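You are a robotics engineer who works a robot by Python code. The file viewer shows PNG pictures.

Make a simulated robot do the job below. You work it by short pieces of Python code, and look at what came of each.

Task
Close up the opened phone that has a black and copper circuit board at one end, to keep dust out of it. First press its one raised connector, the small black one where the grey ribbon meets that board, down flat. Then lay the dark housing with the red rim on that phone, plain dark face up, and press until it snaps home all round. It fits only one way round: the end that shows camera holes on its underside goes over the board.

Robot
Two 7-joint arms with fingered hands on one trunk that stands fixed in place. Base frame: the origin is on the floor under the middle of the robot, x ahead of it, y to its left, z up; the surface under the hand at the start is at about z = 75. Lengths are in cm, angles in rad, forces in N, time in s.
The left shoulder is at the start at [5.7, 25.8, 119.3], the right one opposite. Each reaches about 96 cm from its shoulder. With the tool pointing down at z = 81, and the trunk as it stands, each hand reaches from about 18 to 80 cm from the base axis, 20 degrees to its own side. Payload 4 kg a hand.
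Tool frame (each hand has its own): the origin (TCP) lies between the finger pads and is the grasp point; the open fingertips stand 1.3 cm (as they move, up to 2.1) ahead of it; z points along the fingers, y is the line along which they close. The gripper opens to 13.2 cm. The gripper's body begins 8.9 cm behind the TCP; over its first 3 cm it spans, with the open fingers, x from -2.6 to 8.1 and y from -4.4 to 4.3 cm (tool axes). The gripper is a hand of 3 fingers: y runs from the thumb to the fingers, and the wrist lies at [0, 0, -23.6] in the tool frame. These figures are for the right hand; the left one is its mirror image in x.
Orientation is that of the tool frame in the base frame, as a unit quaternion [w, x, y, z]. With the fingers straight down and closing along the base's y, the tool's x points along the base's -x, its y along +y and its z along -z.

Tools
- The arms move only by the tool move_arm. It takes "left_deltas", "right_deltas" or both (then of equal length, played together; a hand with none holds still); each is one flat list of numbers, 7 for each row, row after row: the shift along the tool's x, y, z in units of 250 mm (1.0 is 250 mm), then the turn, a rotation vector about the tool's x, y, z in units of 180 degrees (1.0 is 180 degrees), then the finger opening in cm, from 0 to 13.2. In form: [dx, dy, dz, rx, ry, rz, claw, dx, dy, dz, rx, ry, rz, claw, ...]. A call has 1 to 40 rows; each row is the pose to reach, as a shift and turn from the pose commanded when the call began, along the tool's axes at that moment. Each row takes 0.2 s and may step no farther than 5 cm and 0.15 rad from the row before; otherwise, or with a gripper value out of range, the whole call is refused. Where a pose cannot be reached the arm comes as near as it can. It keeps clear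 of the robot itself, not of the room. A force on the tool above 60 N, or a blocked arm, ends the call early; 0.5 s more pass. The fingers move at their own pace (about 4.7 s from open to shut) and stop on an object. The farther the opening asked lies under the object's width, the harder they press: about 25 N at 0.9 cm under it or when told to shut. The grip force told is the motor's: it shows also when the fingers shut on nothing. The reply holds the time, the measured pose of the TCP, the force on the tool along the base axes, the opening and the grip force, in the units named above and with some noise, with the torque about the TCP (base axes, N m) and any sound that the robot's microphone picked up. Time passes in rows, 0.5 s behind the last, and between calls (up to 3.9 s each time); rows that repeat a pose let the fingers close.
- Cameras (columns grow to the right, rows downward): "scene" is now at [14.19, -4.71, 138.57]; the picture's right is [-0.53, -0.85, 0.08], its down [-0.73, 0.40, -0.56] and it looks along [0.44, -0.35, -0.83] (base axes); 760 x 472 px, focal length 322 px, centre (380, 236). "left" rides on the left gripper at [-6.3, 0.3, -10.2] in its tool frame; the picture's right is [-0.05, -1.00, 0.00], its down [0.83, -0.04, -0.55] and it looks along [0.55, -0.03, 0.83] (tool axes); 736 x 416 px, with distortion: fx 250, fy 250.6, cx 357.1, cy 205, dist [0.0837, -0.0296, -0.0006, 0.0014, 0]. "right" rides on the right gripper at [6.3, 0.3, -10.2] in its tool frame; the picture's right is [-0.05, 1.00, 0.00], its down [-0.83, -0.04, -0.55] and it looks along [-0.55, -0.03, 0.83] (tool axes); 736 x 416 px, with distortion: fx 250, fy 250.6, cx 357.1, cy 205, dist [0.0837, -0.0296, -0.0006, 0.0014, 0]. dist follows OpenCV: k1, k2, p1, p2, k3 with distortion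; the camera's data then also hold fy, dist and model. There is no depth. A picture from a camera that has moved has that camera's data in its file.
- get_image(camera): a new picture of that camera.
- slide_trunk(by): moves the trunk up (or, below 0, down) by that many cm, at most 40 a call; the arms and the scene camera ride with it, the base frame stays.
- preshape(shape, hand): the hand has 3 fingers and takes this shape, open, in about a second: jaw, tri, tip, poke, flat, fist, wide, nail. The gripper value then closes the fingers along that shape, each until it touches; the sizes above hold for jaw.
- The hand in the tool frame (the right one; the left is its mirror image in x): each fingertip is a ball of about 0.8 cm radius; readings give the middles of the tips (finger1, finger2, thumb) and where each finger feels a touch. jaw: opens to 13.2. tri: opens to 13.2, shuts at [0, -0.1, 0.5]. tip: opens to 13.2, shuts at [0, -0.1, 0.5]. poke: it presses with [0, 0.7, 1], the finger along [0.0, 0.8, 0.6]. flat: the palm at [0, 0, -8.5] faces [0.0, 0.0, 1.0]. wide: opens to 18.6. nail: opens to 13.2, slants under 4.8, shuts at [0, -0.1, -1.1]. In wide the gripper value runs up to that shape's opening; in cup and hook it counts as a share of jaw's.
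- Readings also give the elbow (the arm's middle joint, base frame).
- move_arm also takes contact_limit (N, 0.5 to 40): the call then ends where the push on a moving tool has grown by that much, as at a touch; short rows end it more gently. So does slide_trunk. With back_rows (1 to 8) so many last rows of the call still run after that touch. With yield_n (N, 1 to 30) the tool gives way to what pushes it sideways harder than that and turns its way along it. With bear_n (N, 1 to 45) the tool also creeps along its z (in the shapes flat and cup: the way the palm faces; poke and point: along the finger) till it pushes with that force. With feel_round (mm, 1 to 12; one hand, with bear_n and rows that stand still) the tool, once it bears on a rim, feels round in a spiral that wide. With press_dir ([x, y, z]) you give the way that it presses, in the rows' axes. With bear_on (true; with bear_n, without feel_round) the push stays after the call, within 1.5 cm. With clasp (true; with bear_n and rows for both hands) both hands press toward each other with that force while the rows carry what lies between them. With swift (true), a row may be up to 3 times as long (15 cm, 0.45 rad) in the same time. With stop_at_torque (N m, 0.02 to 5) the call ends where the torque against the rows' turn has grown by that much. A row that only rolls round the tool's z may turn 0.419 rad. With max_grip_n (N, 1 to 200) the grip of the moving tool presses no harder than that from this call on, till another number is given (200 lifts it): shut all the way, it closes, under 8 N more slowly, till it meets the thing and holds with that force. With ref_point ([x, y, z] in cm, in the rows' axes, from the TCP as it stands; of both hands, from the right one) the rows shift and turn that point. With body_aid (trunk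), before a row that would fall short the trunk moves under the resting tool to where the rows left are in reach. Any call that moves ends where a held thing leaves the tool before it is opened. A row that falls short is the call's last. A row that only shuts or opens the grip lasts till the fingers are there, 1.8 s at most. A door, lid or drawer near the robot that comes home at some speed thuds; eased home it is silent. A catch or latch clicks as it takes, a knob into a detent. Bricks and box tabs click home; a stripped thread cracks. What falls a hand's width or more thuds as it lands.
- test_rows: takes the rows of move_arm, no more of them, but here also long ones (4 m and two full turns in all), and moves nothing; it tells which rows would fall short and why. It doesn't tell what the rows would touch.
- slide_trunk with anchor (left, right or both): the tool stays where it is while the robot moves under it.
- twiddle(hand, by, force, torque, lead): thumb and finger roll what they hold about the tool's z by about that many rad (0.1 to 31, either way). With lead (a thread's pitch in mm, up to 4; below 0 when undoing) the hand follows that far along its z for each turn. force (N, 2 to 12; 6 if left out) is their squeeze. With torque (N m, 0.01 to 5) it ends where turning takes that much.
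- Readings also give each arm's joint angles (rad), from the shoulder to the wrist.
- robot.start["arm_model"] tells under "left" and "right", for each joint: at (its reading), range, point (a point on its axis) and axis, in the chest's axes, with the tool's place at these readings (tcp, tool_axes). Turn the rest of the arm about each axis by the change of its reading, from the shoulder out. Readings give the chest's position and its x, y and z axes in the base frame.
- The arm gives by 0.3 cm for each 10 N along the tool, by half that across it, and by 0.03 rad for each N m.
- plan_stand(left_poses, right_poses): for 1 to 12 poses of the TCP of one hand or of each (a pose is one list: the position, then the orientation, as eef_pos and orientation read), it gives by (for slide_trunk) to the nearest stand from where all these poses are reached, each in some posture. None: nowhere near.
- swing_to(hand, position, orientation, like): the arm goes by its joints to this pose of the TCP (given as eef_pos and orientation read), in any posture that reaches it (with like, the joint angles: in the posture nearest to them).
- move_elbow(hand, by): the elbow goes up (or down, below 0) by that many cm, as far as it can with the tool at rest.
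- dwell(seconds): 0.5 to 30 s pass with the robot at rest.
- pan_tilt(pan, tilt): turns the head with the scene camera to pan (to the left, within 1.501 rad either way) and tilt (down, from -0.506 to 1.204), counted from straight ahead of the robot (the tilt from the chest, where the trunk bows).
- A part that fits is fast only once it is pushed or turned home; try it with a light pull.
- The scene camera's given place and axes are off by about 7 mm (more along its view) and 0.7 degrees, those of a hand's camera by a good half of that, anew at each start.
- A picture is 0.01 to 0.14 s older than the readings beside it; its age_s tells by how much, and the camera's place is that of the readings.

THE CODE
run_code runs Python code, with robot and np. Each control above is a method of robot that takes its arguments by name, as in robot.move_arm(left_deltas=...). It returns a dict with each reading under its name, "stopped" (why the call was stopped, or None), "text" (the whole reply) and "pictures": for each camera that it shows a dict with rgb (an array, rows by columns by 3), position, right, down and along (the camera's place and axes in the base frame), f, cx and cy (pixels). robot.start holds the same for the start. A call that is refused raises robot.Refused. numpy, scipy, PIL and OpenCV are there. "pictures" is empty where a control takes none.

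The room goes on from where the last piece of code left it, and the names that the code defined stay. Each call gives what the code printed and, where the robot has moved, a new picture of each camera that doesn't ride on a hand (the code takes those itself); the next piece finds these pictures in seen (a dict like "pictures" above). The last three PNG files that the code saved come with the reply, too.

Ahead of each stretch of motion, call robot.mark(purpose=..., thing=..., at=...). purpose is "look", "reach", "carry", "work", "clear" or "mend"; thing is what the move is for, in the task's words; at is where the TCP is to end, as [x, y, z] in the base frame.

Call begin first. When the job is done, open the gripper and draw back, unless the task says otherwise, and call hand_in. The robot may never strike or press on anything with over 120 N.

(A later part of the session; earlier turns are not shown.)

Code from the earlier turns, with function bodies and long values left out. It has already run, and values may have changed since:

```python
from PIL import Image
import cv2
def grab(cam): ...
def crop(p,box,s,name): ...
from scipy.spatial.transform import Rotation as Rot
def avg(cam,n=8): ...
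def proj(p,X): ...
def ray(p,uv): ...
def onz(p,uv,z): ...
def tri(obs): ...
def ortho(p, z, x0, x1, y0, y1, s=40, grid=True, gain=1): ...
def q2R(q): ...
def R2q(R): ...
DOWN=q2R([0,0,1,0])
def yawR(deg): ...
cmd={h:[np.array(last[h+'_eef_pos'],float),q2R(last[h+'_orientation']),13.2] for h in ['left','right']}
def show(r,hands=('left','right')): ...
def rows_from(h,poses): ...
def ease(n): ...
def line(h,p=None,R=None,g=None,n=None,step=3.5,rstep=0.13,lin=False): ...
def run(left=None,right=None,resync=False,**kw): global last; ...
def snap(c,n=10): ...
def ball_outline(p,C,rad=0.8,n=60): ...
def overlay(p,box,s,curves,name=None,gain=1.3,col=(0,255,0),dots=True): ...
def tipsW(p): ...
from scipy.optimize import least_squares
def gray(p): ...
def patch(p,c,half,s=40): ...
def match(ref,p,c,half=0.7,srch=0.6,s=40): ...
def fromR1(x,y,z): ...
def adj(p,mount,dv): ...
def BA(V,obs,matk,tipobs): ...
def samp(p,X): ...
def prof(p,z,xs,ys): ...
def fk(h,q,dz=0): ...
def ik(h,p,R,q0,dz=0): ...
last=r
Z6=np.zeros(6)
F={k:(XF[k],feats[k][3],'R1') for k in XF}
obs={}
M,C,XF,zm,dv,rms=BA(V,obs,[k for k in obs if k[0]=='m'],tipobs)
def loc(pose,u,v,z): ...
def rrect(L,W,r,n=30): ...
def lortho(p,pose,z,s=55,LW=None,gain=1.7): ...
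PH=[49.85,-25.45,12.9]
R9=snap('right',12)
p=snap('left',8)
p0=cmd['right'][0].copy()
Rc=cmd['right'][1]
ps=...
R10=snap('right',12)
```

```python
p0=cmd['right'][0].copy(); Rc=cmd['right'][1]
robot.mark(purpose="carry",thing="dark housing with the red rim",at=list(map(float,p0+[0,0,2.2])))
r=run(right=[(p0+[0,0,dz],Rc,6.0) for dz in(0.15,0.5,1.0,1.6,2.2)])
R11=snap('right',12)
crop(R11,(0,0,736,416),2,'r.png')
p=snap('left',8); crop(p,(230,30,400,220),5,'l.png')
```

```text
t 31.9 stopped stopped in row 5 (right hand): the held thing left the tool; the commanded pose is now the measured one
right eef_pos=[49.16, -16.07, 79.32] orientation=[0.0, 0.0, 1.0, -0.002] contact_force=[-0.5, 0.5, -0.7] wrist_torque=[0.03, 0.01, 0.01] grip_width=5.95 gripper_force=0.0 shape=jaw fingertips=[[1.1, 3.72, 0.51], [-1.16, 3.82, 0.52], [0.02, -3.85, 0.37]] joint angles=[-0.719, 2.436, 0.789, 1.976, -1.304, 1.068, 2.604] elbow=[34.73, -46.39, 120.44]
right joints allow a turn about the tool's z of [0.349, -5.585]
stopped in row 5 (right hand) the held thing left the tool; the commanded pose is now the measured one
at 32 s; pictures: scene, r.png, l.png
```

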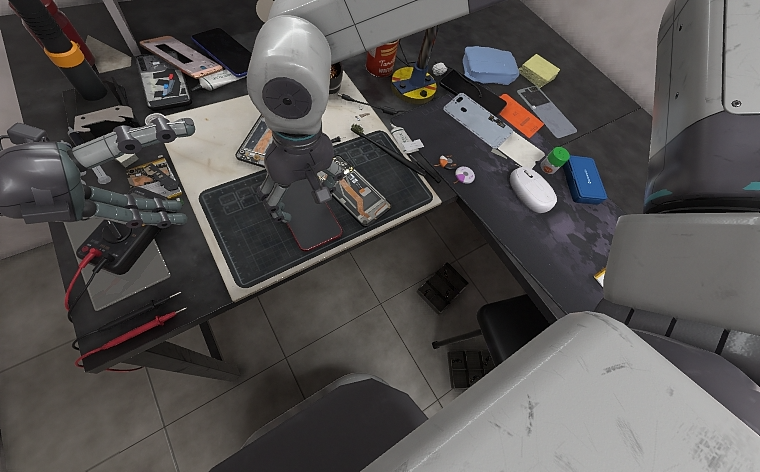

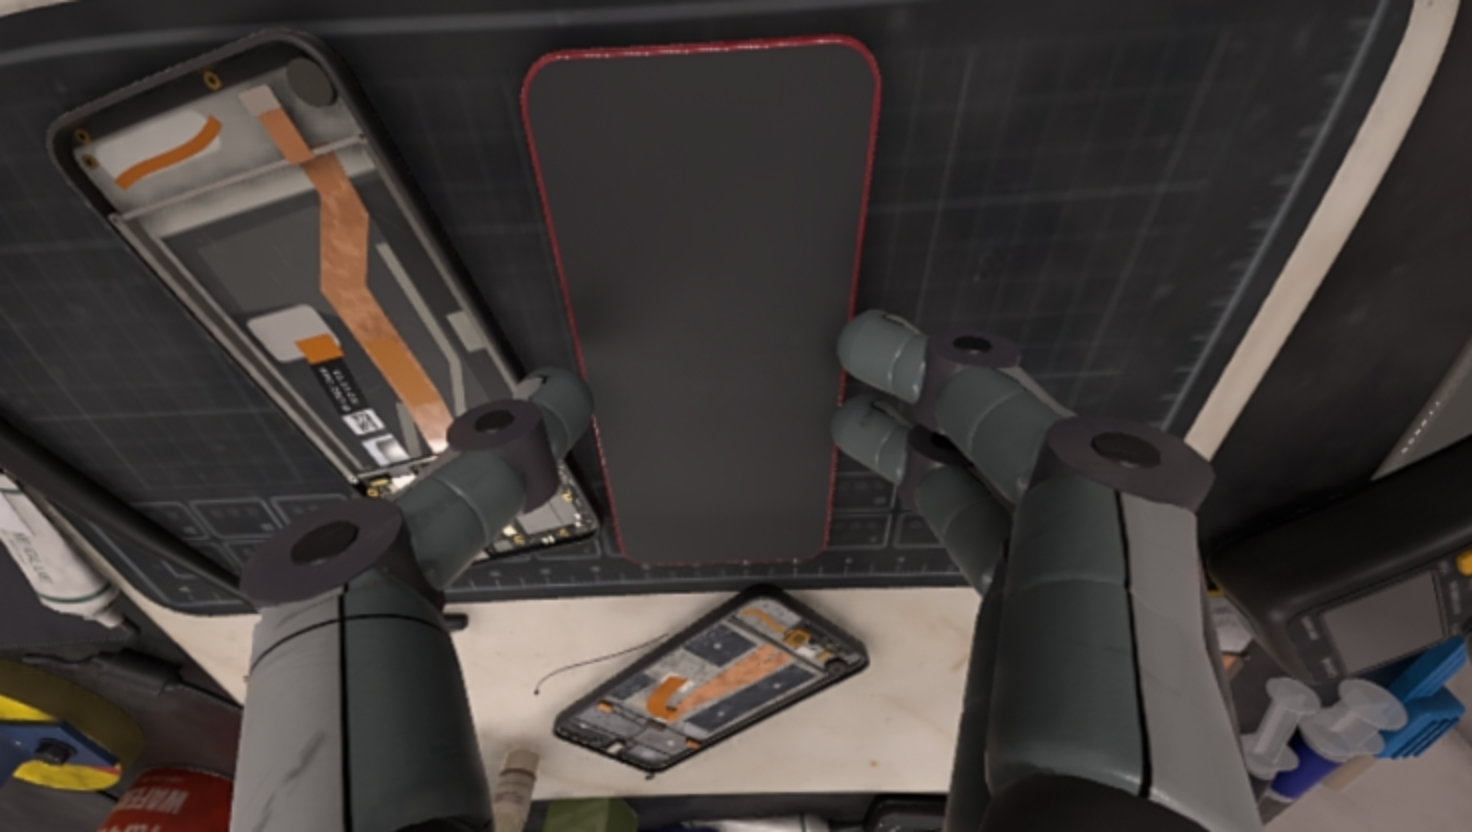

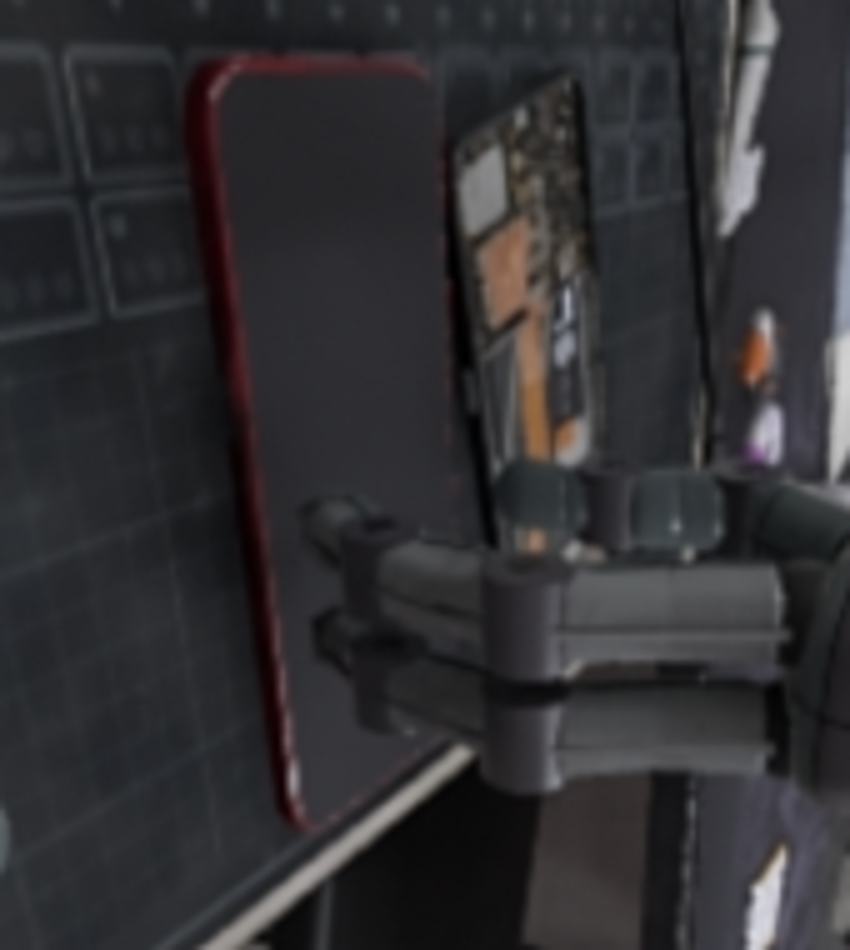

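```python
# dense registration of a view on the mat's pattern
def hp(im,s=40): return cv2.GaussianBlur(im,(0,0),0.05*s)-cv2.GaussianBlur(im,(0,0),0.3*s)
def register(p,keys=None,srch=0.35,thr=0.85,verbose=True,init=None):
    h=p['cam'][0].upper(); c0=init or adj(p,M[h],Z6); o={}
    for k in XF:
        if keys is not None and not keys(k): continue
        best=(None,0)
        for ref in obs[k]:
            uv,sc=match(C[ref],c0,XF[k],F[k][1],srch=srch)
            if sc>best[1]: best=(uv,sc)
        if best[1]>thr: o[k]=best[0]
    X=np.array([XF[k] for k in o]); U=np.array(list(o.values()))
    f=lambda d: np.concatenate([((proj(adj(p,M[h],d),X)-U)/0.2).ravel(),d/[.08,.08,.08,.0025,.0025,.0025]])
    s=least_squares(f,Z6,loss='cauchy',f_scale=2); c=adj(p,M[h],s.x)
    if verbose: print('dv',s.x.round(3),{k:float(np.linalg.norm(proj(c,XF[k])-o[k]).round(1)) for k in o})
    return c
def red(p):
    a=p['rgb'].astype(np.float32); return cv2.GaussianBlur(a[...,0]-0.5*(a[...,1]+a[...,2]),(0,0),0.6)
for n,p in(('R9',R9),('R10',R10),('R11',R11)):
    C[n]=register(p); print(n,C[n]['position'].round(3),C[n]['along'].round(4))
HS=[50.03,-16.06,0]
Image.fromarray(np.hstack([lortho(C[n],HS,76.7,LW=(15.72,7.62,1.15)) for n in('R9','R10','R11')])).save('o.png')
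a=overlay(R9,(200,140,500,260),4,[]);b=overlay(R10,(200,140,500,260),4,[]);Image.fromarray(np.vstack([a,b])).save('r.png')
```

```text
dv [ 0.047 -0.074  0.082 -0.005  0.002 -0.001] {'orangeTab': 0.1, 'label': 0.5, 'bend': 0.1, 'bend2': 0.0, 'copperTL': 0.3, 'spk': 0.2, 'ant': 0.1, 'pad': 0.5, 'mm0': 0.3, 'mm1': 0.1, 'mm8': 1.9, 'g1': 0.3, 'g3': 0.5, 'g4': 0.3, 'w4': 0.1}
R9 [ 42.64  -15.558  87.578] [ 0.5498 -0.0262 -0.8349]
dv [ 0.071  0.074  0.077 -0.001  0.002 -0.001] {'orangeTab': 0.1, 'label': 0.0, 'bend': 0.1, 'bend2': 0.0, 'copperTL': 0.1, 'spk': 0.3, 'ant': 0.1, 'pad': 0.2, 'm2': 0.1, 'm4': 0.0, 'mm0': 0.3, 'mm7': 0.0, 'mm8': 0.3, 'g1': 0.1, 'g3': 0.3, 'g4': 0.5, 'w4': 0.2}
R10 [ 42.723 -15.65   87.694] [ 0.5496 -0.0287 -0.8351]
dv [-0.113  0.018  0.003 -0.001  0.002 -0.001] {'orangeTab': 0.0, 'label': 0.1, 'bend': 0.1, 'bend2': 0.1, 'spk': 0.1, 'ant': 0.2, 'ant2': 0.2, 'pad': 0.1, 'm2': 0.1, 'm4': 0.1, 'mm7': 0.1, 'g1': 0.1, 'g2': 0.2, 'g4': 0.2, 'w2': 0.1, 'w3': 0.1, 'w4': 0.4}
R11 [ 42.659 -15.736  89.429] [ 0.5499 -0.0266 -0.8348]
at 32 s; pictures: o.png, r.png
```

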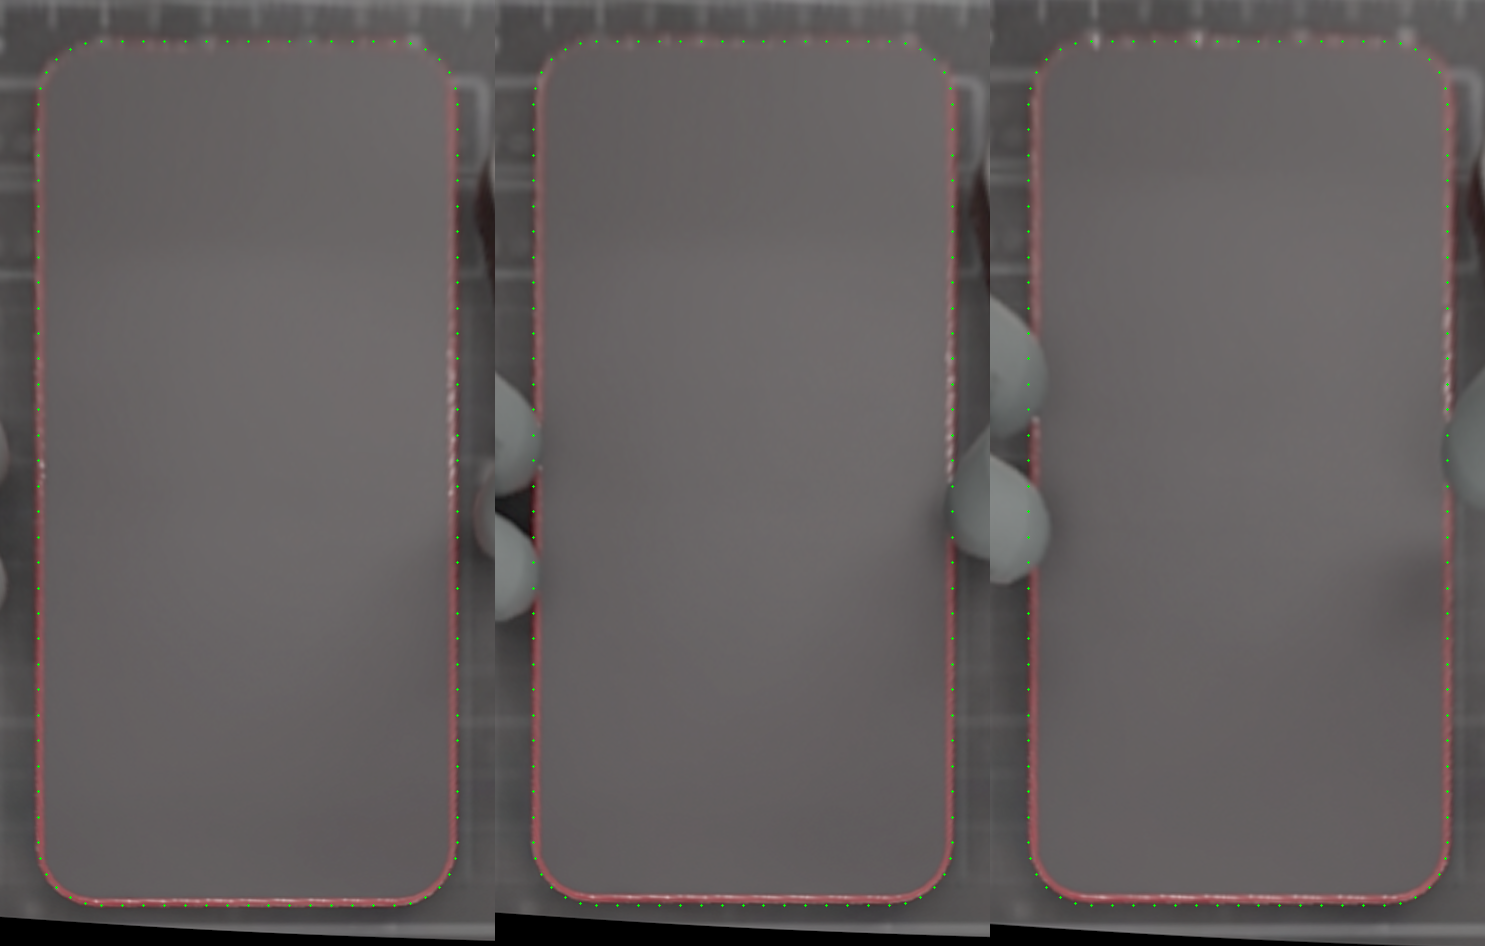

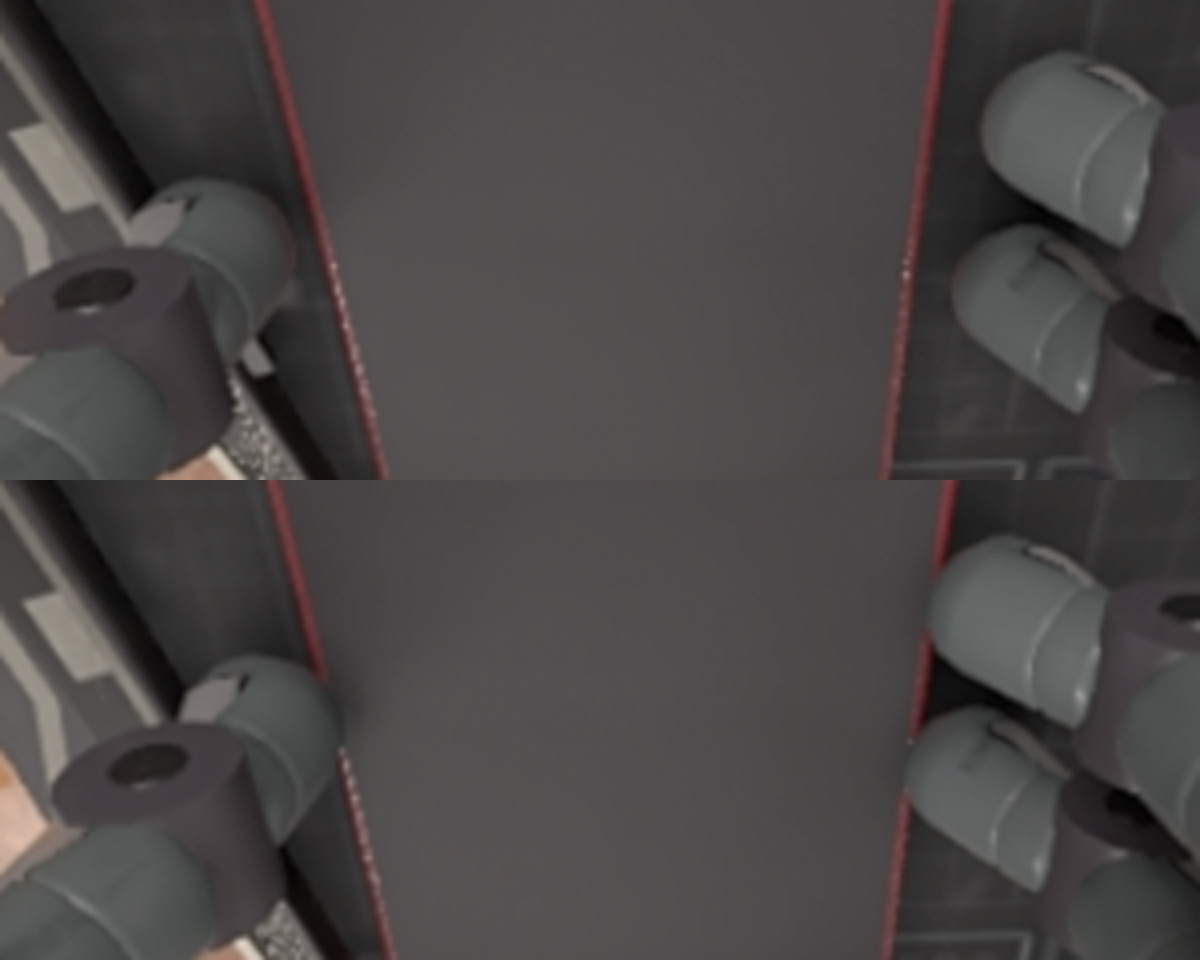

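```python
robot.mark(purpose="mend",thing="dark housing with the red rim: grip it again",at=[49.4,-16.03,77.3])
p0=cmd['right'][0].copy(); Rc=Rot.from_euler('x',0.5,degrees=True)*cmd['right'][1]
dxy=np.array([0.25,0.05,0])
ps=[(p0+dxy*s+[0,0,dz],Rc,8.2) for s,dz in [(.3,-0.1),(.6,-0.25),(1,-0.4),(1,-0.55),(1,-0.7),(1,-0.85),(1,-1.0),(1,-1.2),(1,-1.4),(1,-1.55),(1,-1.7),(1,-1.8),(1,-1.9),(1,-2.0),(1,-2.1),(1,-2.2),(1,-2.3),(1,-2.4)]]
r=run(right=ps,contact_limit=5)
R12=snap('right',10); C['R12']=register(R12); print(C['R12']['position'])
crop(R12,(0,0,736,416),2,'r.png')
```

```text
t 35.6 stopped stopped in row 16 (right hand): the force on the tool changed by as much as was asked; the commanded pose now lies on the row's line, as far along as the tool got
right eef_pos=[49.35, -16.07, 77.22] orientation=[0.001, 0.0, 1.0, 0.003] contact_force=[0.4, 0.5, 2.4] wrist_torque=[0.09, 0.01, -0.03] grip_width=8.11 gripper_force=0.0 shape=jaw fingertips=[[1.23, 4.96, 0.49], [-1.19, 4.89, 0.48], [0.03, -5.01, 0.41]] touch=[[1.45, 5.14, 1.32], [-0.99, 5.16, 1.39], [-0.54, -5.84, 0.67]] joint angles=[-0.75, 2.452, 0.77, 1.962, -1.325, 1.023, 2.609] elbow=[35.27, -45.84, 119.96]
right joints allow a turn about the tool's z of [0.349, -5.585]
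stopped in row 16 (right hand) the force on the tool changed by as much as was asked; the commanded pose now lies on the row's line, as far along as the tool got
dv [ 0.07   0.184 -0.136 -0.005  0.001 -0.002] {'orangeTab': 0.4, 'label': 0.2, 'bend': 0.2, 'bend2': 0.1, 'copperTL': 0.6, 'spk': 0.5, 'ant': 0.1, 'pad': 0.4, 'm2': 0.5, 'm4': 0.1, 'mm0': 0.6, 'mm1': 0.3, 'mm7': 0.2, 'mm8': 1.9, 'g1': 0.1, 'g3': 0.8, 'g4': 0.9, 'w4': 0.5}
[ 42.89280833 -15.60913374  87.48837905]
at 36 s; pictures: scene, r.png
```

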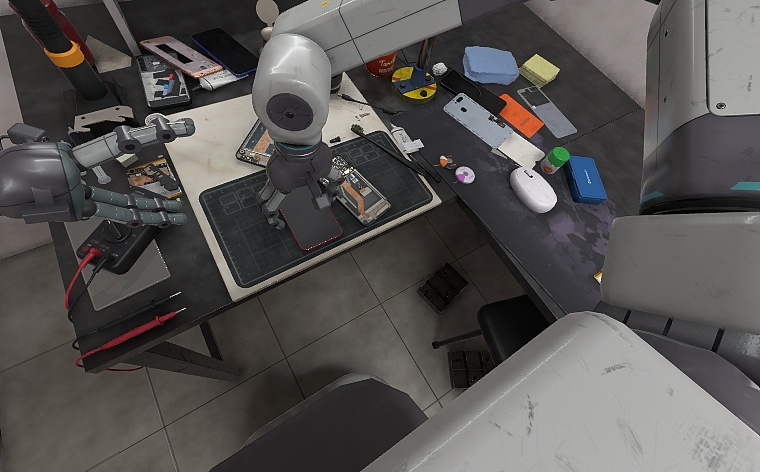

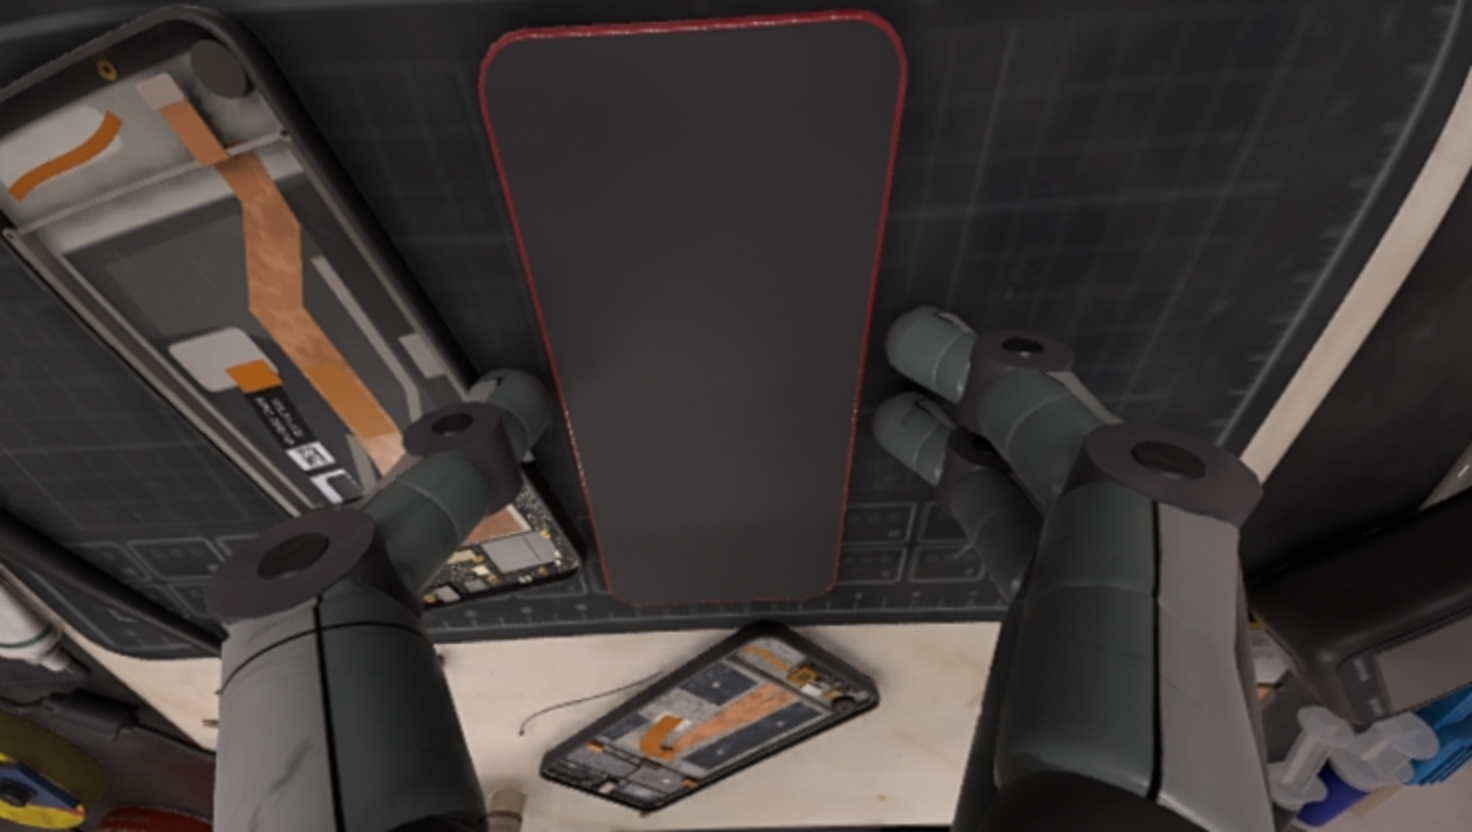

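```python
p0=cmd['right'][0].copy(); Rc=Rot.from_euler('x',1.1,degrees=True)*cmd['right'][1]
ps=[(p0+[0,0.04,-0.12],Rc,8.2),(p0+[0,0.04,-0.2],Rc,8.2),(p0+[0,0.04,-0.2],Rc,8.2)]+[(p0+[0,0.0,-0.2],Rc,6.0)]*4
r=run(right=ps,bear_n=8,max_grip_n=8,resync=True)
R13=snap('right',10); C['R13']=register(R13,keys=lambda k:k[0]=='m'); print(C['R13']['position'])
a=overlay(R10,(200,140,500,260),4,[]);b=overlay(R13,(200,140,500,260),4,[]);Image.fromarray(np.vstack([a,b])).save('r.png')
```

```text
t 37.6 stopped None
right eef_pos=[49.45, -16.02, 77.38] orientation=[-0.002, 0.0, 1.0, 0.008] contact_force=[-1.0, -2.6, 9.2] mean force=[-0.48, -1.86, 8.49] wrist_torque=[-0.26, 0.0, 0.03] grip_width=7.13 gripper_force=5.3 shape=jaw fingertips=[[1.23, 4.13, 0.45], [-1.25, 4.22, 0.56], [-0.03, -4.62, 0.42]] touch=[[1.1, 3.82, 0.96], [-1.17, 3.86, 0.89], [-0.07, -4.55, 1.04]] joint angles=[-0.752, 2.443, 0.768, 1.957, -1.318, 1.019, 2.594] elbow=[35.03, -45.83, 119.85]
right joints allow a turn about the tool's z of [0.349, -5.585]
dv [-0.02   0.021 -0.041  0.001  0.002  0.   ] {'m2': 0.1, 'm4': 0.1, 'mm0': 0.0, 'mm7': 0.1, 'mm8': 0.3}
[ 42.92239795 -15.97184278  87.56312635]
at 38 s; pictures: scene, r.png
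```

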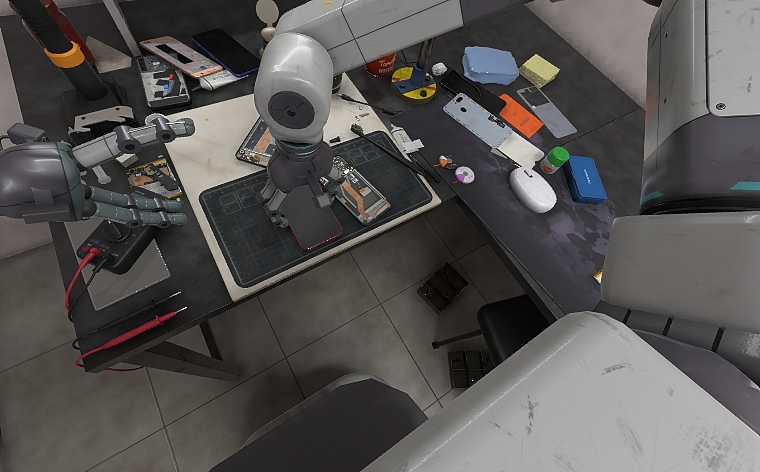

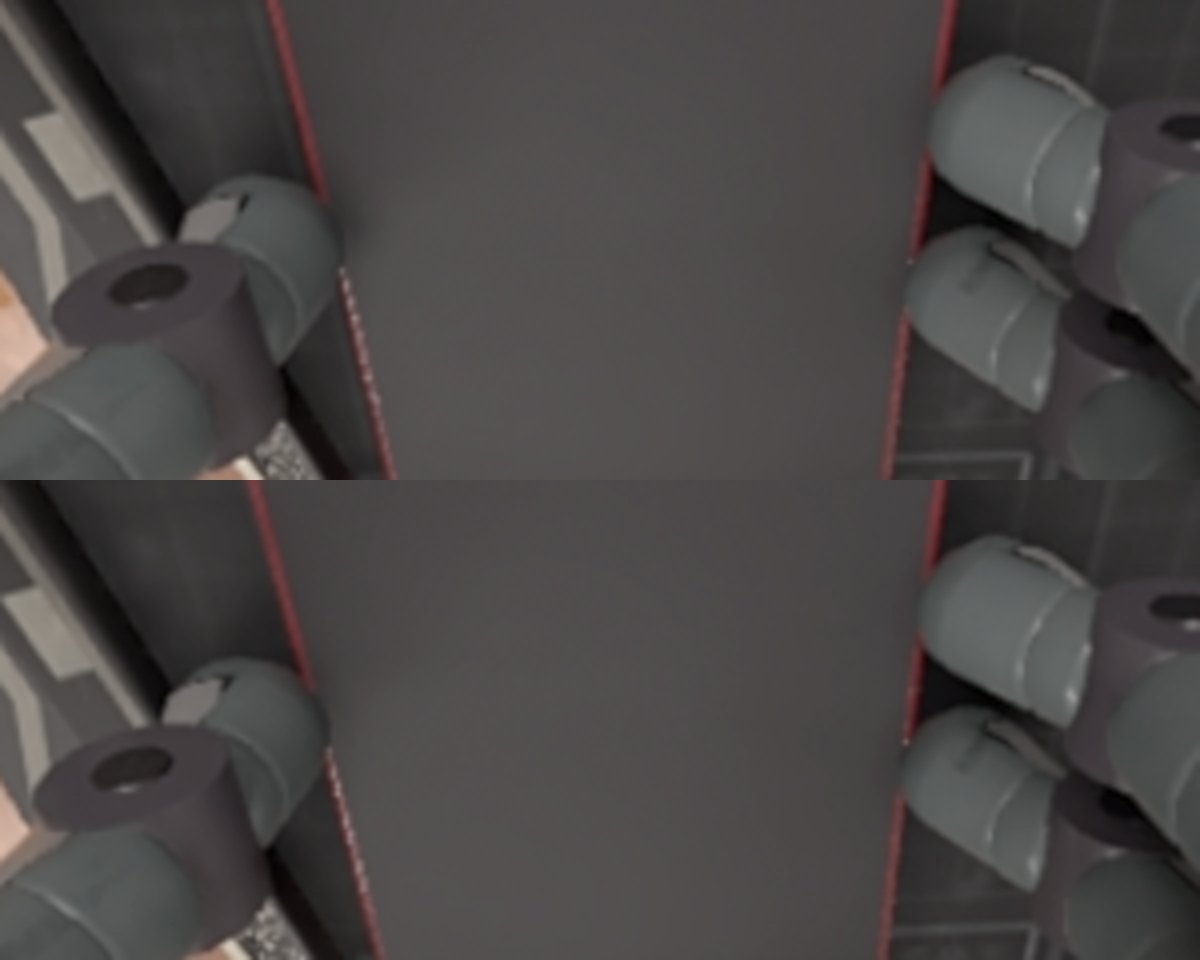

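```python
p0=cmd['right'][0].copy(); Rc=Rot.from_euler('x',-1.15,degrees=True)*cmd['right'][1]
ps=[(p0+[0,0,-0.05],Rc,7.9)]*4+[(p0+[0,0,-0.05],Rc,6.0)]*4
r=run(right=ps,bear_n=12,max_grip_n=8,resync=True)
R14=snap('right',10); C['R14']=register(R14,keys=lambda k:k[0]=='m'); print(C['R14']['position'])
a=overlay(R13,(200,140,500,260),4,[]);b=overlay(R14,(200,140,500,260),4,[]);Image.fromarray(np.vstack([a,b])).save('r.png')
```

```text
t 40.0 stopped None
right eef_pos=[49.41, -15.88, 77.34] orientation=[0.002, 0.0, 1.0, 0.004] contact_force=[0.1, -1.4, 12.9] mean force=[-0.74, -1.39, 10.68] wrist_torque=[0.14, 0.03, 0.02] grip_width=7.15 gripper_force=7.5 shape=jaw fingertips=[[1.23, 4.13, 0.45], [-1.25, 4.22, 0.56], [-0.06, -4.73, 0.49]] touch=[[1.21, 4.03, 1.2], [-1.08, 4.03, 1.04], [0.15, -4.61, 0.92]] joint angles=[-0.75, 2.456, 0.766, 1.957, -1.319, 1.018, 2.604] elbow=[35.09, -45.73, 120.16]
right joints allow a turn about the tool's z of [0.349, -5.585]
dv [ 0.08  -0.011 -0.018 -0.001  0.     0.   ] {'m2': 0.1, 'm4': 0.0, 'mm0': 0.0, 'mm7': 0.1, 'mm8': 0.1}
[ 42.86302694 -15.75387115  87.49629757]
at 40 s; pictures: scene, r.png
```

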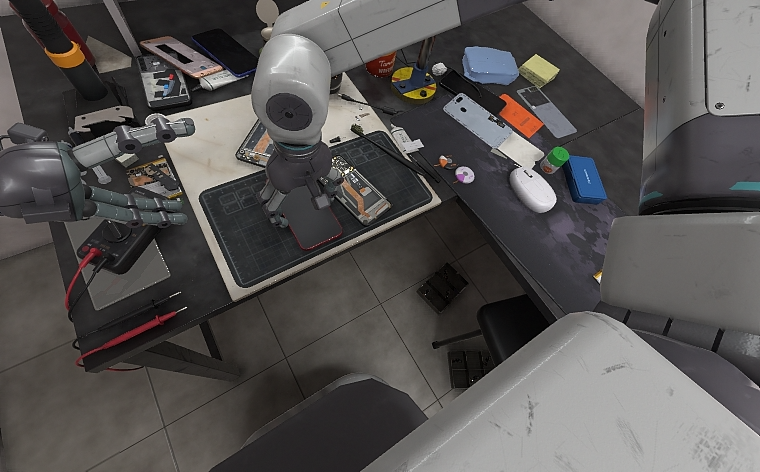

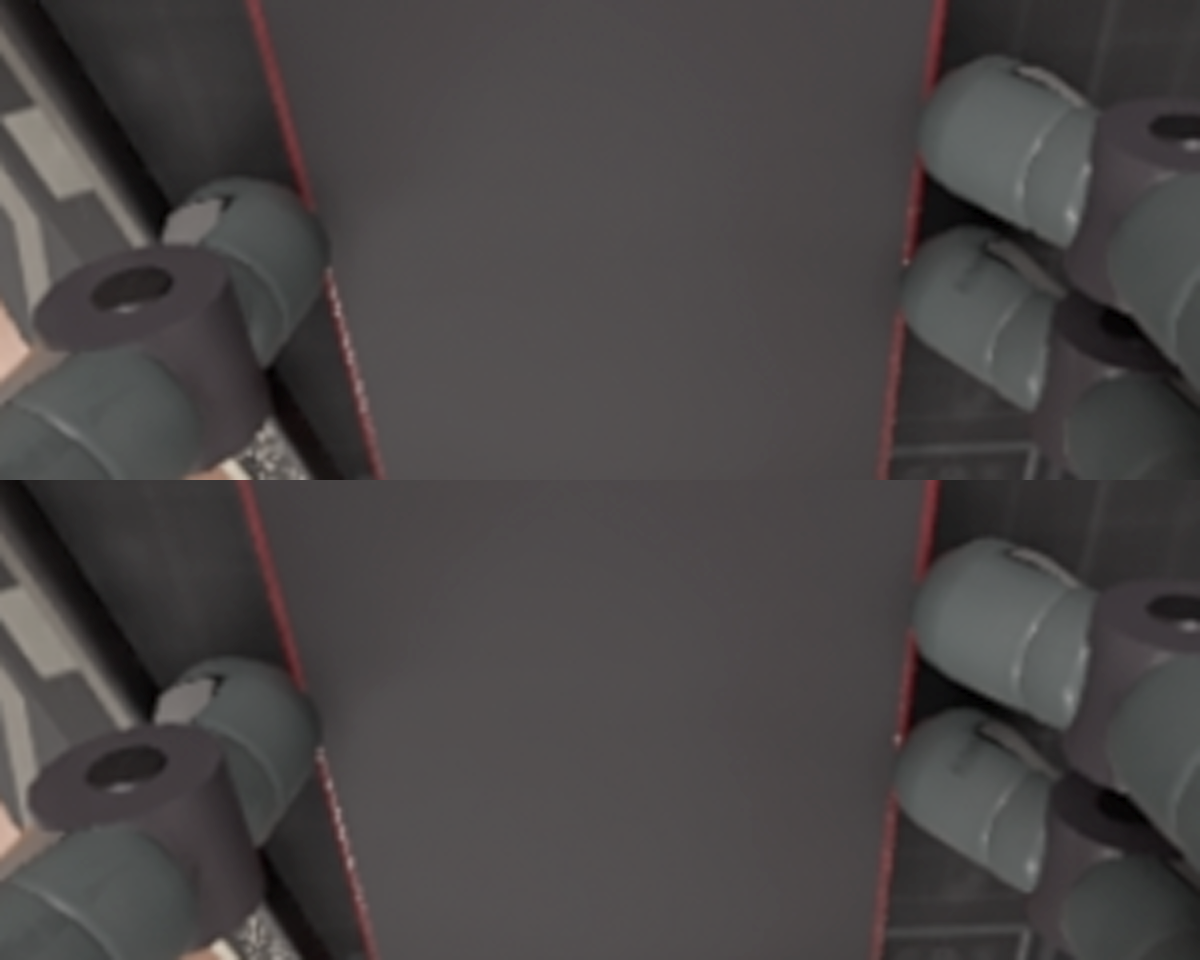

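```python
p0=cmd['right'][0].copy(); Rc=cmd['right'][1]
robot.mark(purpose="carry",thing="dark housing with the red rim",at=list(map(float,p0+[0,0,1.2])))
r=run(right=[(p0+[0,0,dz],Rc,6.0) for dz in(0.3,0.7,1.15,1.5)],resync=True)
R15=snap('right',10)
a=overlay(R14,(200,0,500,320),2,[]);b=overlay(R15,(200,0,500,320),2,[]);Image.fromarray(np.hstack([a,b])).save('r.png')
p=snap('left',8); crop(p,(230,30,400,220),5,'l.png')
```

```text
t 41.2 stopped stopped in row 4 (right hand): the held thing left the tool; the commanded pose is now the measured one
right eef_pos=[49.41, -16.13, 78.35] orientation=[0.0, 0.0, 1.0, 0.002] contact_force=[-0.3, 0.0, -0.2] wrist_torque=[0.01, -0.01, 0.02] grip_width=5.79 gripper_force=0.0 shape=jaw fingertips=[[1.25, 3.68, 0.48], [-1.22, 3.68, 0.44], [-0.01, -3.81, 0.41]] joint angles=[-0.728, 2.45, 0.77, 1.963, -1.304, 1.037, 2.599] elbow=[34.99, -45.67, 120.32]
right joints allow a turn about the tool's z of [0.349, -5.585]
stopped in row 4 (right hand) the held thing left the tool; the commanded pose is now the measured one
at 41 s; pictures: scene, r.png, l.png
```

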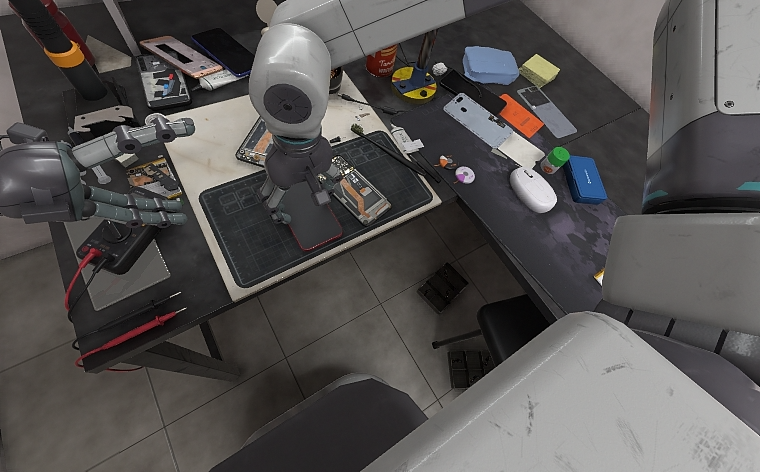

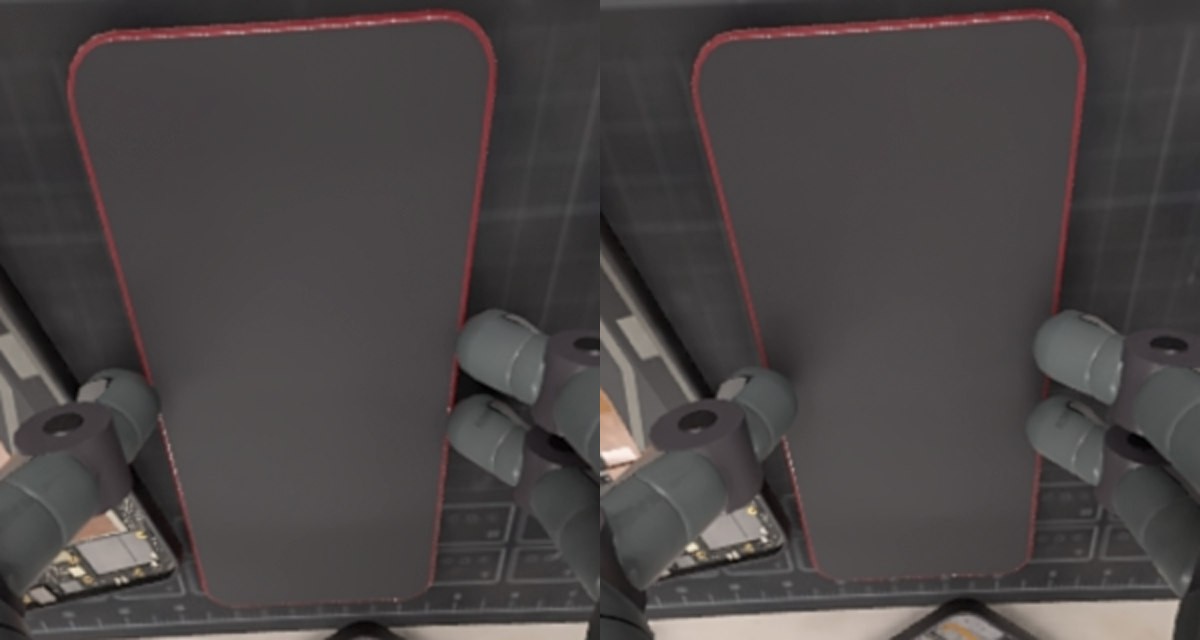

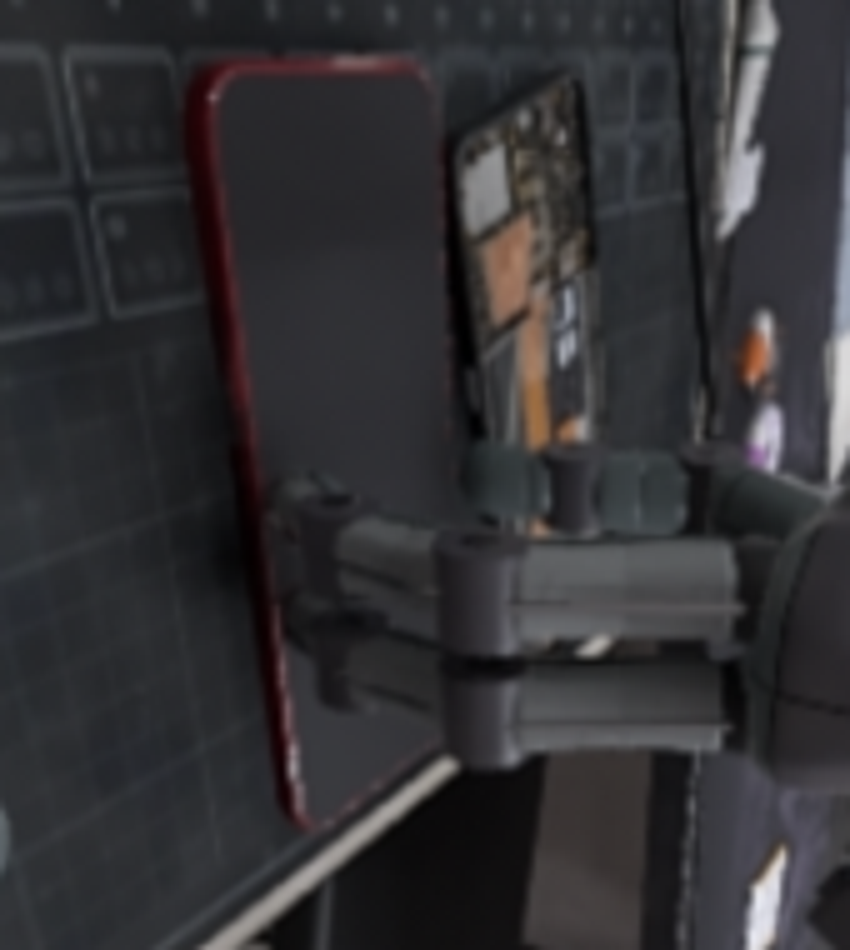

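```python
C['R15']=register(R15,keys=lambda k:k[0]=='m'); print(C['R15']['position'])
S2=snap('scene',12)
for n in ['L0','L3','R0','R1','L4']:
    xs=np.arange(42.6,39.5,-0.02); ys=np.arange(-10,-4,0.1) if n[0]=='L' else np.arange(-39,-34,0.1)
    X=np.stack([xs[:,None]+0*ys,ys+0*xs[:,None],np.full((len(xs),len(ys)),76.09)],-1); g=samp(C[n],X).mean((1,2)); d=np.gradient(g)
    print(n,C[n]['position'].round(1),'mat edge',xs[d.argmax()].round(2),'board edge',xs[d.argmin()].round(2),'line',xs[:50][g[:50].argmax()].round(2))
for n in ['L0','L3','R0','R1','R8','R9','L4']:
    ys=np.arange(-2,1.5,0.02); xs=np.arange(46,50,0.1)
    X=np.stack([xs[None]+0*ys[:,None],ys[:,None]+0*xs,np.full((len(ys),len(xs)),76.09)],-1); g=samp(C[n],X).mean((1,2)); d=np.gradient(g)
    print(n,C[n]['position'].round(1),'mat left edge',ys[d.argmax()].round(2),'board edge',ys[d.argmin()].round(2))
Image.fromarray(lortho(C['R15'],HS,76.7,LW=(15.72,7.62,1.15))).save('o.png')
Rx=lambda d:Rot.from_euler('x',d,degrees=True)
ps=[([49.4,-16,77.4],DOWN,8),([42.2,-16,77.4],DOWN,8),([38.4,-16,77.4],DOWN,8),([38.4,-16,76.7],DOWN,8),([39,-16,80],DOWN,8),([45,-16,88],Rx(55)*DOWN,8),([45.4,-26.5,81],yawR(13),8),([45.4,-26.5,77.4],yawR(13),8),([48,-28,82],yawR(100),8),([54.1,-24.5,82],yawR(193),8),([54.1,-24.5,77.4],yawR(193),8)]
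print(robot.test_rows(right_deltas=rows_from('right',ps))['text'])
```

```text
dv [ 0.074  0.013  0.007  0.    -0.     0.001] {'m2': 0.1, 'm4': 0.1, 'mm7': 0.1, 'mm8': 0.1}
[ 42.84643659 -15.73042413  88.57301039]
L0 [ 55.3  -1.7 110.7] mat edge 40.94 board edge 40.1 line 41.68
L3 [ 55.2  -1.6 100.8] mat edge 40.94 board edge 40.18 line 41.68
R0 [ 41.3 -48.4 114. ] mat edge 40.96 board edge 40.08 line 41.7
R1 [ 41.8 -26.6  95.9] mat edge 40.96 board edge 40.12 line 41.74
L4 [59.   8.2 94. ] mat edge 40.94 board edge 40.24 line 41.68
L0 [ 55.3  -1.7 110.7] mat left edge -1.48 board edge -0.1
L3 [ 55.2  -1.6 100.8] mat left edge -1.46 board edge -0.12
R0 [ 41.3 -48.4 114. ] mat left edge -1.5 board edge -0.34
R1 [ 41.8 -26.6  95.9] mat left edge -1.5 board edge -0.38
R8 [ 42.7 -15.7  89.9] mat left edge -1.44 board edge -0.3
R9 [ 42.6 -15.6  87.6] mat left edge -1.46 board edge -0.34
L4 [59.   8.2 94. ] mat left edge -1.62 board edge -1.38
right hand would fall short: row 10, 11 (row 10: joint 2, 7 at its end (1 is at the shoulder); short by 3.0 cm and 1.99 rad; another posture of the arm reaches the last pose; with body_aid the robot looks for a place from which the rows are in reach)
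right fingertips at the last pose, as now bent (base frame): [[56.1, -27.7, 76.9], [53.8, -28.2, 76.9], [53.3, -20.6, 77.0]]
at 41 s; pictures: scene, o.png
```

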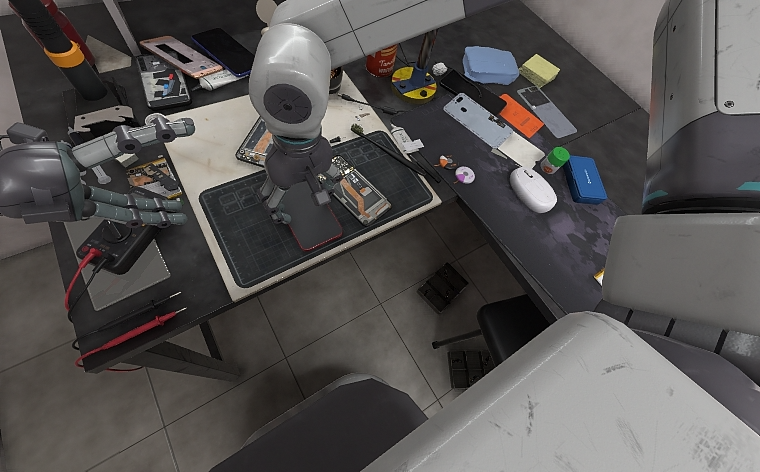

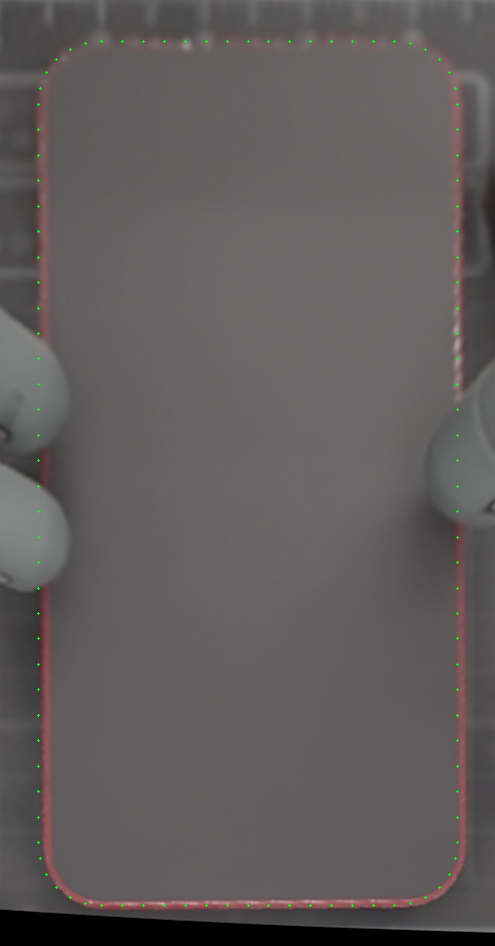

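```python
robot.mark(purpose="mend",thing="dark housing with the red rim: slide its end over the table edge",at=[40.9,-16.1,77.5])
p0=cmd['right'][0].copy(); Rc=cmd['right'][1]
ps=[(p0+[dx,0,dz],Rc,8.2) for dx,dz in [(-.2,0),(-.5,-0.05),(-.8,-0.12),(-1.05,-0.25),(-1.2,-0.45),(-1.2,-0.65),(-1.2,-0.8),(-1.2,-0.92),(-1.2,-1.02),(-1.2,-1.12),(-1.2,-1.22),(-1.2,-1.32)]]
r=run(right=ps,contact_limit=3)
p0=cmd['right'][0].copy(); Rc=cmd['right'][1]
if r['stopped'] and p0[2]<77.6:
    ps=[(p0+[0,0,-0.08],Rc,6.0)]*3+[(p0+[-7.2*s,0,-0.08],Rc,6.0) for s in ease(14)]
    r=run(right=ps,bear_n=5,max_grip_n=6,resync=True)
R16=snap('right',10); crop(R16,(0,0,736,416),2,'r.png')
L5=snap('left',8); crop(L5,(200,30,450,280),4,'l.png')
```

```text
t 44.1 stopped stopped in row 12 (right hand): the force on the tool changed by as much as was asked; the commanded pose now lies on the row's line, as far along as the tool got
right eef_pos=[48.2, -16.06, 77.24] orientation=[0.0, 0.0, 1.0, 0.003] contact_force=[1.7, 0.4, 0.7] wrist_torque=[0.07, 0.01, -0.04] grip_width=7.92 gripper_force=0.0 shape=jaw fingertips=[[1.22, 4.93, 0.49], [-1.21, 4.94, 0.53], [0.02, -4.99, 0.42]] touch=[[1.18, 5.13, 1.42], [-1.13, 5.05, 1.41], None] joint angles=[-0.728, 2.45, 0.749, 1.998, -1.328, 1.009, 2.632] elbow=[34.83, -45.67, 120.07]
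right joints allow a turn about the tool's z of [0.349, -5.585]
stopped in row 12 (right hand) the force on the tool changed by as much as was asked; the commanded pose now lies on the row's line, as far along as the tool got
t 48.6 stopped None
right eef_pos=[41.28, -15.8, 77.33] orientation=[0.002, 0.001, 1.0, 0.002] contact_force=[3.3, 0.4, 4.8] wrist_torque=[0.07, -0.07, -0.02] grip_width=7.18 gripper_force=5.7 shape=jaw fingertips=[[1.18, 4.32, 0.54], [-1.16, 4.4, 0.54], [-0.08, -4.62, 0.4]] touch=[[1.3, 3.69, 0.77], [-1.09, 4.08, 1.07], [-0.03, -3.97, 0.73]] joint angles=[-0.646, 2.428, 0.696, 2.211, -1.408, 0.965, 2.812] elbow=[33.36, -46.5, 121.65]
right joints allow a turn about the tool's z of [0.175, -5.76]
at 49 s; pictures: scene, r.png, l.png
```

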